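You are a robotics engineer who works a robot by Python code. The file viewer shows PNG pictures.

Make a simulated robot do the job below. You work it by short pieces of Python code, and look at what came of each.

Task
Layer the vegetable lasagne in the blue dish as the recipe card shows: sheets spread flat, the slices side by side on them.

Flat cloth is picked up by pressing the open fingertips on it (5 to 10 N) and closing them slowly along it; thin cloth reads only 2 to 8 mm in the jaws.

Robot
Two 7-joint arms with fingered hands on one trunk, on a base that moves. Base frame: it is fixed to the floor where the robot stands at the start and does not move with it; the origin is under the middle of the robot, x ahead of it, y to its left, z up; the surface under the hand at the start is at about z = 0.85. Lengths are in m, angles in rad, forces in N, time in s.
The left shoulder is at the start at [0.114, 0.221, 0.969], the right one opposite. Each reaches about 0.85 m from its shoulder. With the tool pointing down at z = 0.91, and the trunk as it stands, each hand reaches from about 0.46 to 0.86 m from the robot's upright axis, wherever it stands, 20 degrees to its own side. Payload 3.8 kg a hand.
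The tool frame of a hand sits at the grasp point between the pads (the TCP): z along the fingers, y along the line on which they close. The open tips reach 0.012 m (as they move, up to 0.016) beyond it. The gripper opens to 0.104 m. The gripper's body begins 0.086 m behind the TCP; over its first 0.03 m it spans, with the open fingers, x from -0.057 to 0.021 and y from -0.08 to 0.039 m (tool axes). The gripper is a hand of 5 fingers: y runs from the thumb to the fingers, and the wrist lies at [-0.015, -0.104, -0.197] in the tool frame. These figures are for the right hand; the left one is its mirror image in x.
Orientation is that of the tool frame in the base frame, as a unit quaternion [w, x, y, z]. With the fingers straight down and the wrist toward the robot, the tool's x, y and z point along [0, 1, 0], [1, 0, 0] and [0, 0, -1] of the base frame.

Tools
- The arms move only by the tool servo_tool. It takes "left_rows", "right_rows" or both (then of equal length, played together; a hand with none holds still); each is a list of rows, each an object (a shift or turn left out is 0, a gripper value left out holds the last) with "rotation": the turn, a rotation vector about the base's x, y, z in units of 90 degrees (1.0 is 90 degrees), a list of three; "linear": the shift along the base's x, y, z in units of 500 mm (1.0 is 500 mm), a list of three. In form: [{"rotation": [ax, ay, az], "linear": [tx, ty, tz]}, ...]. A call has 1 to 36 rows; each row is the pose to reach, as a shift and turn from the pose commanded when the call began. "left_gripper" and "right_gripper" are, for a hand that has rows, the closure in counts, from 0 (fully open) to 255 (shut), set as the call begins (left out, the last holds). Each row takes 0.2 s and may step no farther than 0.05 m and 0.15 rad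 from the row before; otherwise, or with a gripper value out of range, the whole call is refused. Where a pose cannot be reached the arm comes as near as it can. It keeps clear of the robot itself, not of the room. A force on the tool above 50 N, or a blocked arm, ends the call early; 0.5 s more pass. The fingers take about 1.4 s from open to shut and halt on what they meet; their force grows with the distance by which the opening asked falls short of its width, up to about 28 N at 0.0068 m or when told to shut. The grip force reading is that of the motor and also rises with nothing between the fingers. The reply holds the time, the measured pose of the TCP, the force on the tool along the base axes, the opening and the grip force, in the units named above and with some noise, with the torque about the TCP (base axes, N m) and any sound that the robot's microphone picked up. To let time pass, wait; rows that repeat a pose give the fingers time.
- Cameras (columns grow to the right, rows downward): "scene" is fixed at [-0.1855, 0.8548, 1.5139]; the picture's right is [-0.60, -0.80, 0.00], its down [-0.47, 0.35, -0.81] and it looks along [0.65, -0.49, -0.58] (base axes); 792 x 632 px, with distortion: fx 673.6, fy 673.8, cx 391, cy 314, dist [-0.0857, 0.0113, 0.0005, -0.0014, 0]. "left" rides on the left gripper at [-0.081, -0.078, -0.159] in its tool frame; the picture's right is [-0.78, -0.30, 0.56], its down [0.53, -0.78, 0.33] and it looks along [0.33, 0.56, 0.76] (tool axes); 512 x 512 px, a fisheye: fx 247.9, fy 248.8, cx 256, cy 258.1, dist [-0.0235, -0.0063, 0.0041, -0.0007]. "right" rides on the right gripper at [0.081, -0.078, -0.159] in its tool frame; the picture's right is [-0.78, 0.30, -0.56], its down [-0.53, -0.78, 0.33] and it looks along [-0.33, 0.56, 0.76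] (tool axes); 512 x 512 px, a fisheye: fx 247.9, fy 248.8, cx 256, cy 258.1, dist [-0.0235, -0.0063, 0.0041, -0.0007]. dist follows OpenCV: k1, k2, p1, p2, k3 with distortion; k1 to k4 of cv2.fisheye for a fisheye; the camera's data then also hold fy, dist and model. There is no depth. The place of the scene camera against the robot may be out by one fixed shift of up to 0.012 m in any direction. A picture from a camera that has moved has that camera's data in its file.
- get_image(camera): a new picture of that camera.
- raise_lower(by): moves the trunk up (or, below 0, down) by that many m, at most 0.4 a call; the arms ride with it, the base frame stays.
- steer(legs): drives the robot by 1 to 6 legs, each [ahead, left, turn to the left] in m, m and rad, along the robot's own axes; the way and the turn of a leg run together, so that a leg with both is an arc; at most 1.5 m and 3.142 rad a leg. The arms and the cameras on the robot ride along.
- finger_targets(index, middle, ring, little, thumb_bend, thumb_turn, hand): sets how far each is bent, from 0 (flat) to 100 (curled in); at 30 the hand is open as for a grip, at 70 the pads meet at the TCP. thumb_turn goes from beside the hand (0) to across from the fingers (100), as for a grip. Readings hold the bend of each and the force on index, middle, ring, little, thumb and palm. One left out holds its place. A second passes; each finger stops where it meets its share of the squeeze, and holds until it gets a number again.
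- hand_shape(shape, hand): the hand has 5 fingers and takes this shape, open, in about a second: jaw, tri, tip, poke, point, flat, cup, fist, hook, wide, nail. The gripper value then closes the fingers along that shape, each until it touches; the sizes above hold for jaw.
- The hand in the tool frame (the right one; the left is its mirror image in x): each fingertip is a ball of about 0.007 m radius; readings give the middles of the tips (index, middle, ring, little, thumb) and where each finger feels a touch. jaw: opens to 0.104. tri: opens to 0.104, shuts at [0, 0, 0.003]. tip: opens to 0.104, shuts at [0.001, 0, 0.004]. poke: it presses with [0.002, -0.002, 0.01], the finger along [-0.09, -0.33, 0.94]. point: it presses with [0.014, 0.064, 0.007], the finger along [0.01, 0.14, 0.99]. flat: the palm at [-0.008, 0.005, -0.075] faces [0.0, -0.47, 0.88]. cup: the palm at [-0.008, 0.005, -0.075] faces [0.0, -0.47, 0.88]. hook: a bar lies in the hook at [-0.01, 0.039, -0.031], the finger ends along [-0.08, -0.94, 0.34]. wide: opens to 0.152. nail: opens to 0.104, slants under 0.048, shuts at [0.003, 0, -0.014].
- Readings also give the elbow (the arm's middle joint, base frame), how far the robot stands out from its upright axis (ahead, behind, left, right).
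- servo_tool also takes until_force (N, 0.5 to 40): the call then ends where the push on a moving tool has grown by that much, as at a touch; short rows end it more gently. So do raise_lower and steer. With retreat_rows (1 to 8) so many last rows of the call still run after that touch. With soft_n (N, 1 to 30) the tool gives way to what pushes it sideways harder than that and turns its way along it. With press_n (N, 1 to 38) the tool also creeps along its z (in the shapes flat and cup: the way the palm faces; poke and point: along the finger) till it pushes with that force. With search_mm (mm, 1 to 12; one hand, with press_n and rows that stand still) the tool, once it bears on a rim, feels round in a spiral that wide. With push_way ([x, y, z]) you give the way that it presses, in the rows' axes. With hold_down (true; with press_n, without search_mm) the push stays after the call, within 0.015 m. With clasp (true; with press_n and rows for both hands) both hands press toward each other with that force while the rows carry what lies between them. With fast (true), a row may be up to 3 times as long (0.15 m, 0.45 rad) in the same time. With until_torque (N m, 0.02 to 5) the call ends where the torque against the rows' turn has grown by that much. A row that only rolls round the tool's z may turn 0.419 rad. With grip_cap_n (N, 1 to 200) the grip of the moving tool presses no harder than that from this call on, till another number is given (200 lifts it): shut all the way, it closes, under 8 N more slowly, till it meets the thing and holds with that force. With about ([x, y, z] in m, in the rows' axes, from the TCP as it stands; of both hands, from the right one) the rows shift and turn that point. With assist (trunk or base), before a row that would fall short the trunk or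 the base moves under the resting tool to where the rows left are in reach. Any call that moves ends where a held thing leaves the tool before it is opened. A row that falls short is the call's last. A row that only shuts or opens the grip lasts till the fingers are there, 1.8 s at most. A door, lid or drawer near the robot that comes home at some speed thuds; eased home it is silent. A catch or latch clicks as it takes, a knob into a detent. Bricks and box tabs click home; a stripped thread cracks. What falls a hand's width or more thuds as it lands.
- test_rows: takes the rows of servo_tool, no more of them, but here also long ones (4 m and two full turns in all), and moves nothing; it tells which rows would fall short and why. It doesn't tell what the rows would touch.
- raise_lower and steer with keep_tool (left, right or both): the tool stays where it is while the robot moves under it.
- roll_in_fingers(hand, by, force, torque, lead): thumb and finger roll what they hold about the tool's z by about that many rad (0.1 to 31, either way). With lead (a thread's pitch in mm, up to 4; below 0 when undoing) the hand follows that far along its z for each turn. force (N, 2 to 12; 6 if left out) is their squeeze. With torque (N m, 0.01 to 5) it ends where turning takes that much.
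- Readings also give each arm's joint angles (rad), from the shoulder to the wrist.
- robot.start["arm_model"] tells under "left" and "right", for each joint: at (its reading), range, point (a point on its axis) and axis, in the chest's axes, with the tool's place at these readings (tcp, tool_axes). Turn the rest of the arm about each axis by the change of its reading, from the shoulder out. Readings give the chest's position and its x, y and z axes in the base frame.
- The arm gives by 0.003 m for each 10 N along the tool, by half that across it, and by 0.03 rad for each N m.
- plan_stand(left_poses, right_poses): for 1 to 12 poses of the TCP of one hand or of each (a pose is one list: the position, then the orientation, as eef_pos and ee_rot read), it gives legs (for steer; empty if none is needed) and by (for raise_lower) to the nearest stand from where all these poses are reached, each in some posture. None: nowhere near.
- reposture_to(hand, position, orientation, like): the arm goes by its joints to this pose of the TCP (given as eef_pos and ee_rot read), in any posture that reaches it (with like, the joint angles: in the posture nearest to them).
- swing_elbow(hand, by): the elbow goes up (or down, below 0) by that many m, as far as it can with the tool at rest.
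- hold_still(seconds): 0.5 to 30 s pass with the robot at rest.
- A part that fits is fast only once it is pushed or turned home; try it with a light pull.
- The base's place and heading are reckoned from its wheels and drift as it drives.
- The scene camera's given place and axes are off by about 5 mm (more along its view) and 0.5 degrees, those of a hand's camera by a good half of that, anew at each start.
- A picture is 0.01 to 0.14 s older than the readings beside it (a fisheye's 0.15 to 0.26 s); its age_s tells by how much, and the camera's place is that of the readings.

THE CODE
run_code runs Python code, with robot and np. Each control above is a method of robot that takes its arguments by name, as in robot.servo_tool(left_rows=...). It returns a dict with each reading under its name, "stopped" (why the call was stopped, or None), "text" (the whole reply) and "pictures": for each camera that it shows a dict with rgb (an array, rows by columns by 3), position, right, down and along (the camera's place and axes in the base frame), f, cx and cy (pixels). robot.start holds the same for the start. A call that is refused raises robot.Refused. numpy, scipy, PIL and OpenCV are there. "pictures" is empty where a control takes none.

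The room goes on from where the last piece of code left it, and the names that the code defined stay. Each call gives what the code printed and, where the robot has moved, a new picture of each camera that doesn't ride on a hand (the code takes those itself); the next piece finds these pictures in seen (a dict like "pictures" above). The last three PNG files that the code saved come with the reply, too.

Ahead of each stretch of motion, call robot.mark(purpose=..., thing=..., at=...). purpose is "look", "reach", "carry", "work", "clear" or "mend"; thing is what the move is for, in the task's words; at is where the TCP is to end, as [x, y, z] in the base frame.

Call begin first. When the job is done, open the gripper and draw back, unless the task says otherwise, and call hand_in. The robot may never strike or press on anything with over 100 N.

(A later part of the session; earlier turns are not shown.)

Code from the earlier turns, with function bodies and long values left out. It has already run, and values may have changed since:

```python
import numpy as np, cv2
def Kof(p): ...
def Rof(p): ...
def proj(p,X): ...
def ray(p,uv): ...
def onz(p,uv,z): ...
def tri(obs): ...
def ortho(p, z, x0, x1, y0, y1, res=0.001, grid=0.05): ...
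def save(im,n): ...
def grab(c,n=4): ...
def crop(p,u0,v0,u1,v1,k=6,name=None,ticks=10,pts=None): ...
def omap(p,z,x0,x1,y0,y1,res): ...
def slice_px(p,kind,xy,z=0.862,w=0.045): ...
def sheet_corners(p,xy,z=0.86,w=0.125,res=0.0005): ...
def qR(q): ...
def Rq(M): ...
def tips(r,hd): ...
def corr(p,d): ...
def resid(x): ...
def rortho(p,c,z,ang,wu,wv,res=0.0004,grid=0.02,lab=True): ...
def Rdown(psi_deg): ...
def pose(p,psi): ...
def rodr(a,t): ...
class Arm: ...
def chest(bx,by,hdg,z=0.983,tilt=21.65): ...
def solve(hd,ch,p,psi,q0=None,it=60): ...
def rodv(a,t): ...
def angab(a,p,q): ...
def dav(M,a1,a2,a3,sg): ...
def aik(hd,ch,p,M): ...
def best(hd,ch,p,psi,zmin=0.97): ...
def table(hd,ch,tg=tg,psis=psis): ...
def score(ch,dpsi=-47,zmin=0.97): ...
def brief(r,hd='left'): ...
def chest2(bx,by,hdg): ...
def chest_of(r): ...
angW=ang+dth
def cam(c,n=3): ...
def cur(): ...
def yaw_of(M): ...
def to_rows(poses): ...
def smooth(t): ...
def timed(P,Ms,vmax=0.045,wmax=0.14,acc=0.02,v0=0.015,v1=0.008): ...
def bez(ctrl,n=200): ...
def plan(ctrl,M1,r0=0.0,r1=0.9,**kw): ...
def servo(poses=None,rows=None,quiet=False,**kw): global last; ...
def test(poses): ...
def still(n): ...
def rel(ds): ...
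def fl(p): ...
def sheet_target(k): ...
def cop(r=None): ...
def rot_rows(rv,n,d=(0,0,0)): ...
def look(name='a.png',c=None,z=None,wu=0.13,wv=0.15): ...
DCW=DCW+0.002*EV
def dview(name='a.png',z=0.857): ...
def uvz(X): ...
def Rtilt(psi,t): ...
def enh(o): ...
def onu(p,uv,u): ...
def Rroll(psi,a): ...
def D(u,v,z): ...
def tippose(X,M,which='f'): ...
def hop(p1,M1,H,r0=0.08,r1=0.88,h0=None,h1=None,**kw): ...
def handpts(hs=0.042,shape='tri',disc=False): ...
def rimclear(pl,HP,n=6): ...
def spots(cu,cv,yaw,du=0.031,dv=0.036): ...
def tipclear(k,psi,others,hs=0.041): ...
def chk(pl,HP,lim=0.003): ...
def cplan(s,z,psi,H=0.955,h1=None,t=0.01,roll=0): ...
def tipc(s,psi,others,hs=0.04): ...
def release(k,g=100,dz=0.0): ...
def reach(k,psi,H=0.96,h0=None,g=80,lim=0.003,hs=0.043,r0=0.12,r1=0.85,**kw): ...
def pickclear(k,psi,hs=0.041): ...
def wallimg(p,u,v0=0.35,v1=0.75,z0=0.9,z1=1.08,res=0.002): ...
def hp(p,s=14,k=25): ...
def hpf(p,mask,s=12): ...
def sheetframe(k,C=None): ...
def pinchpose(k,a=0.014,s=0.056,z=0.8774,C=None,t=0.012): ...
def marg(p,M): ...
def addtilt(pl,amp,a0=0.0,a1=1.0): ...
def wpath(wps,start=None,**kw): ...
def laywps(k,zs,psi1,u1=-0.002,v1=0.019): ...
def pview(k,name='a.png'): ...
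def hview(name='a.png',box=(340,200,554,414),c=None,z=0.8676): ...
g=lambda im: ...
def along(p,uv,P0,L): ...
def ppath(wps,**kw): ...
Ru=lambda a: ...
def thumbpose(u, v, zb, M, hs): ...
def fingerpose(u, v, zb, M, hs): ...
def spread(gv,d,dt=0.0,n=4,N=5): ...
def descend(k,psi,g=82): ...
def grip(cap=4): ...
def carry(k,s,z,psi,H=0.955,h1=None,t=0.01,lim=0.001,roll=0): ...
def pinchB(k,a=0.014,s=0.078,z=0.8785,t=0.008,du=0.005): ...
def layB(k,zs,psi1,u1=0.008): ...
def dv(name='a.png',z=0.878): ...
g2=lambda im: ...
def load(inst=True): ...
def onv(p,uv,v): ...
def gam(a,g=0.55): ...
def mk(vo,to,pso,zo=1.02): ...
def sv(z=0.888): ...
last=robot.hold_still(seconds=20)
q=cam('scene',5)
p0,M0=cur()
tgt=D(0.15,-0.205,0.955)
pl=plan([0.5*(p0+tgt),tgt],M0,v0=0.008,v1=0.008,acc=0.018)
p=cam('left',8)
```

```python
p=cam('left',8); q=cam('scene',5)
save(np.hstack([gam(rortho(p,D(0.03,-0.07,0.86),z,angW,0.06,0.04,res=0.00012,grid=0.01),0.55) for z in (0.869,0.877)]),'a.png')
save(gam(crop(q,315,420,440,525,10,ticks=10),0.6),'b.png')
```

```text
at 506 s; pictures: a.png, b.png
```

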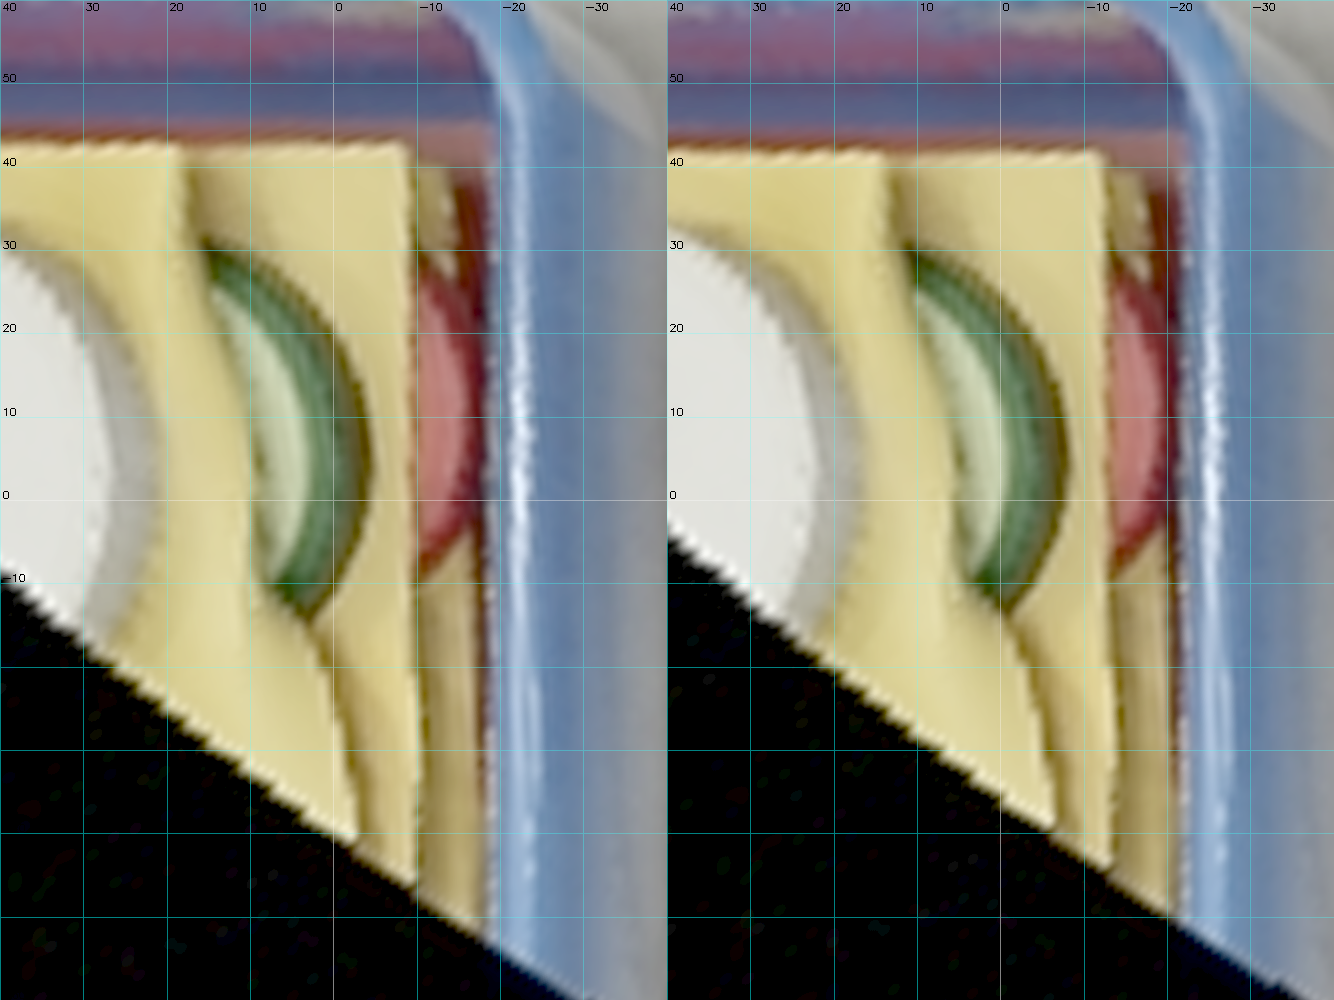

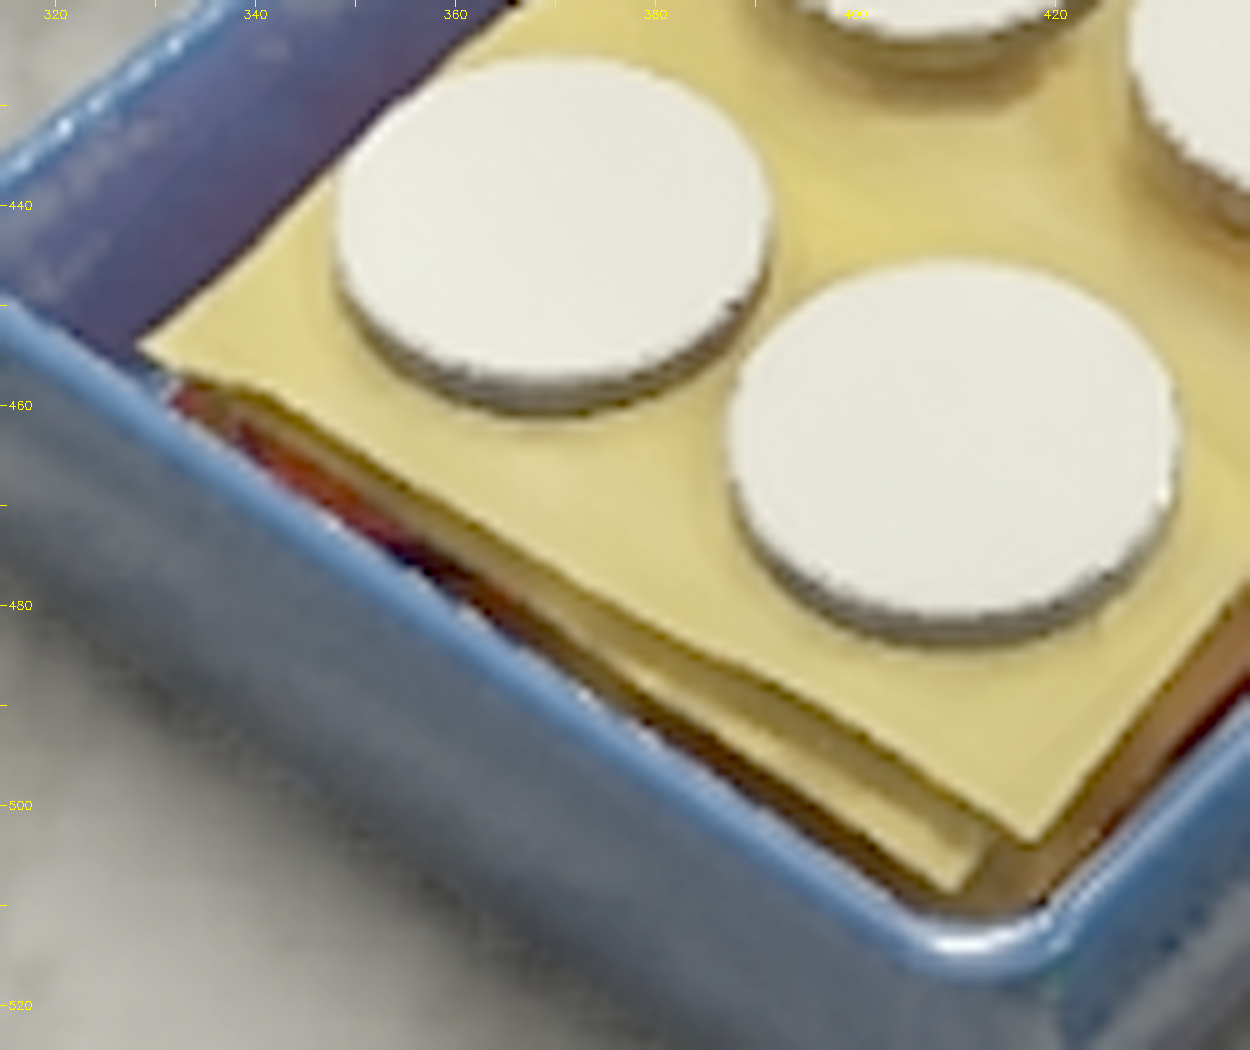

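```python
p0,M0=cur()
for tgt,psi in [(D(0.19,-0.25,1.02),-60),(D(0.2,-0.25,1.0),-60),(D(0.2,-0.23,1.0),-50)]:
    pl=plan([0.5*(p0+tgt)+[0,0,0.01],tgt],Rtilt(psi,0.0),v0=0.008,v1=0.008,acc=0.018)
    t=robot.test_rows(left_rows=to_rows(pl))['text'].split('\n')[0]; print(t)
    if 'every row' in t: break
assert 'every row' in t
robot.mark(purpose='clear',thing='lasagne',at=fl(tgt))
servo(pl,left_gripper=0)
q=cam('scene',5)
s0=robot.start['pictures']['scene']['rgb']
save(np.hstack([s0,q['rgb']]),'a.png')
save(np.hstack([crop(robot.start['pictures']['scene'],295,355,525,555,4,ticks=10),crop(q,295,355,525,555,4,ticks=10)]),'b.png')
```

```text
every row is in reach
t 509.7 stop None pos [0.5183, 0.267, 1.0189] F [-0.9, 0.2, 0.2] w 0.0971 gf 0.0 ff [0.0, 0.0, 0.0, 0.0, 0.1, 0.1] elbow [0.209, 0.5019, 1.0842] q [-0.545, 0.735, 0.85, 2.265, 1.342, -1.443, -0.433]
   >> ["left joints allow a turn about the tool's z of: [2.094, -0.698]"]
at 510 s; pictures: scene, a.png, b.png
```

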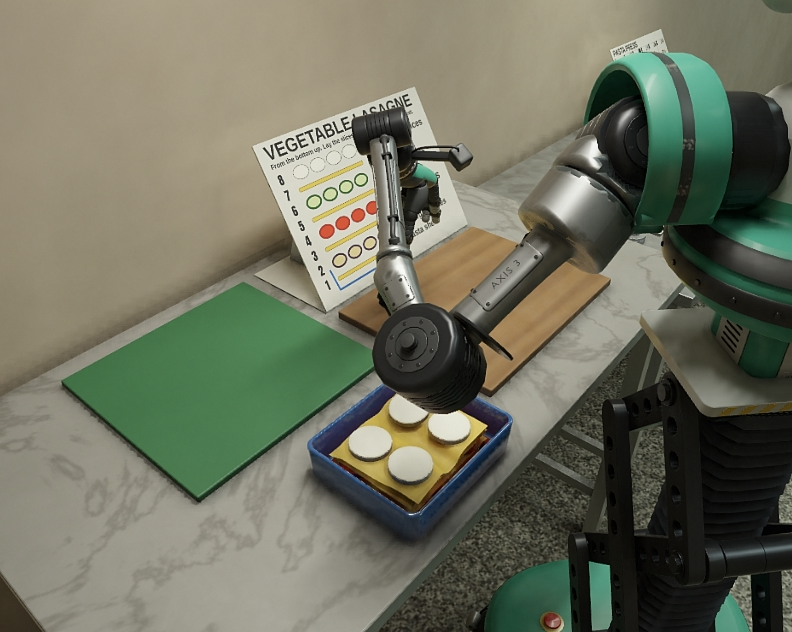

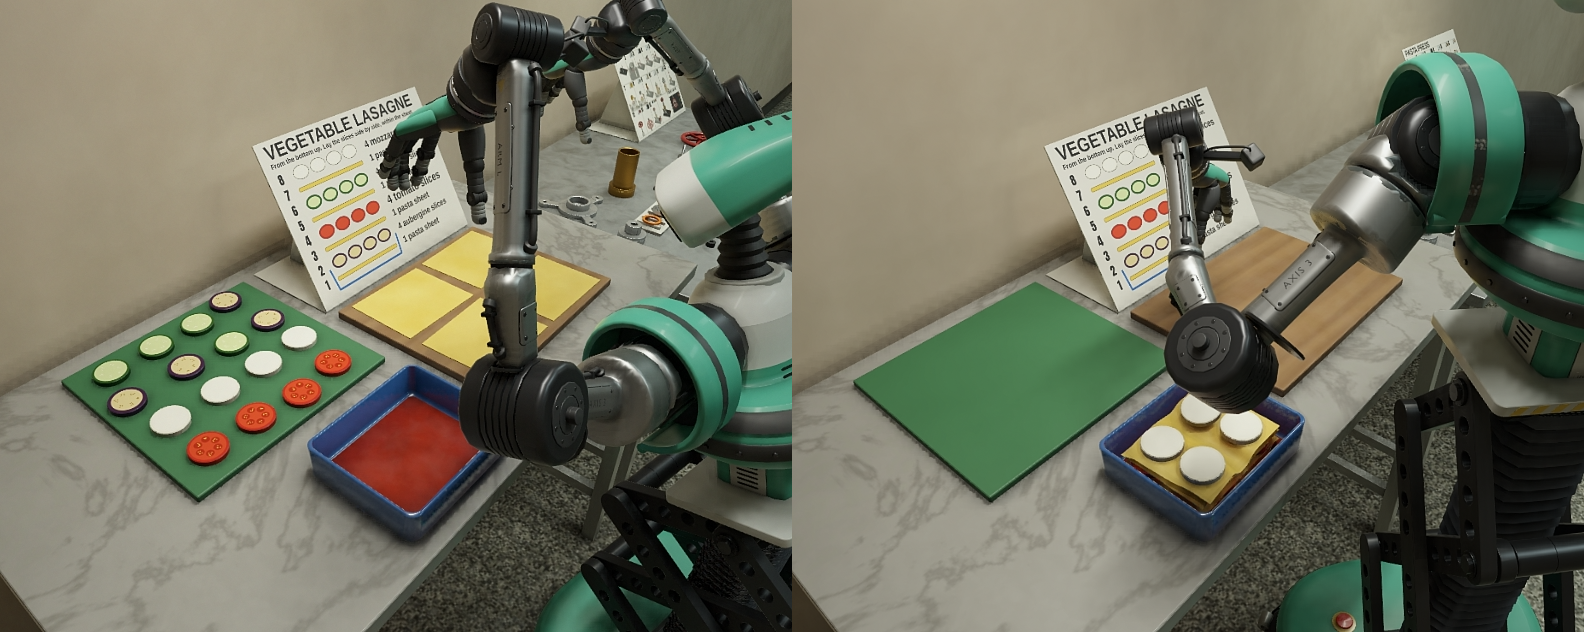

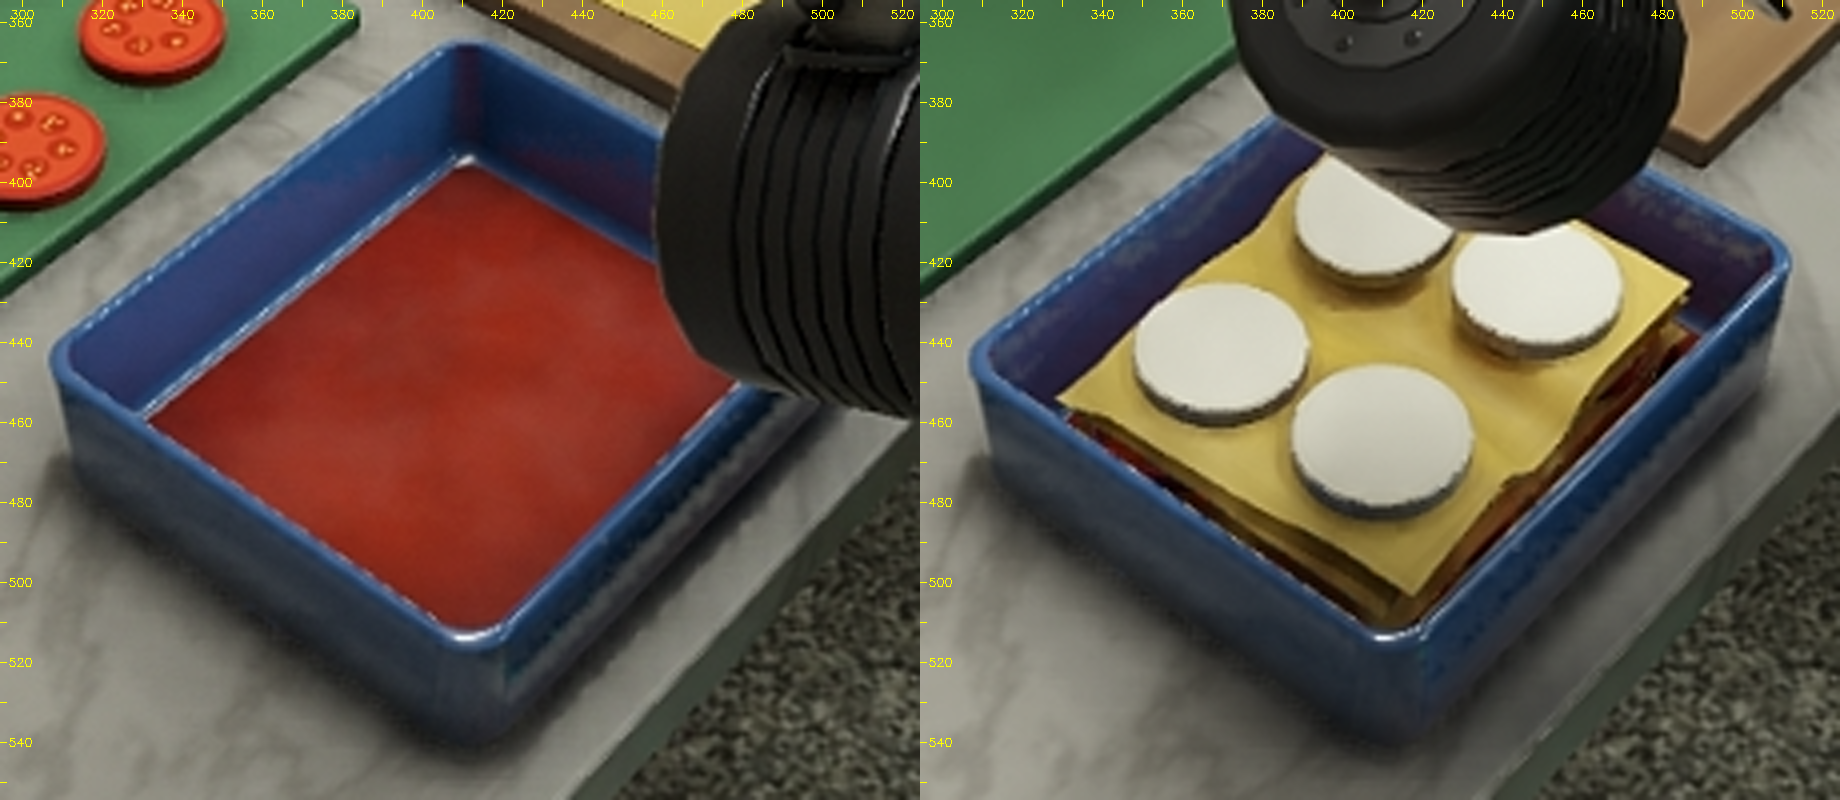

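Request:
hand_in()

```text
Handed in.
```

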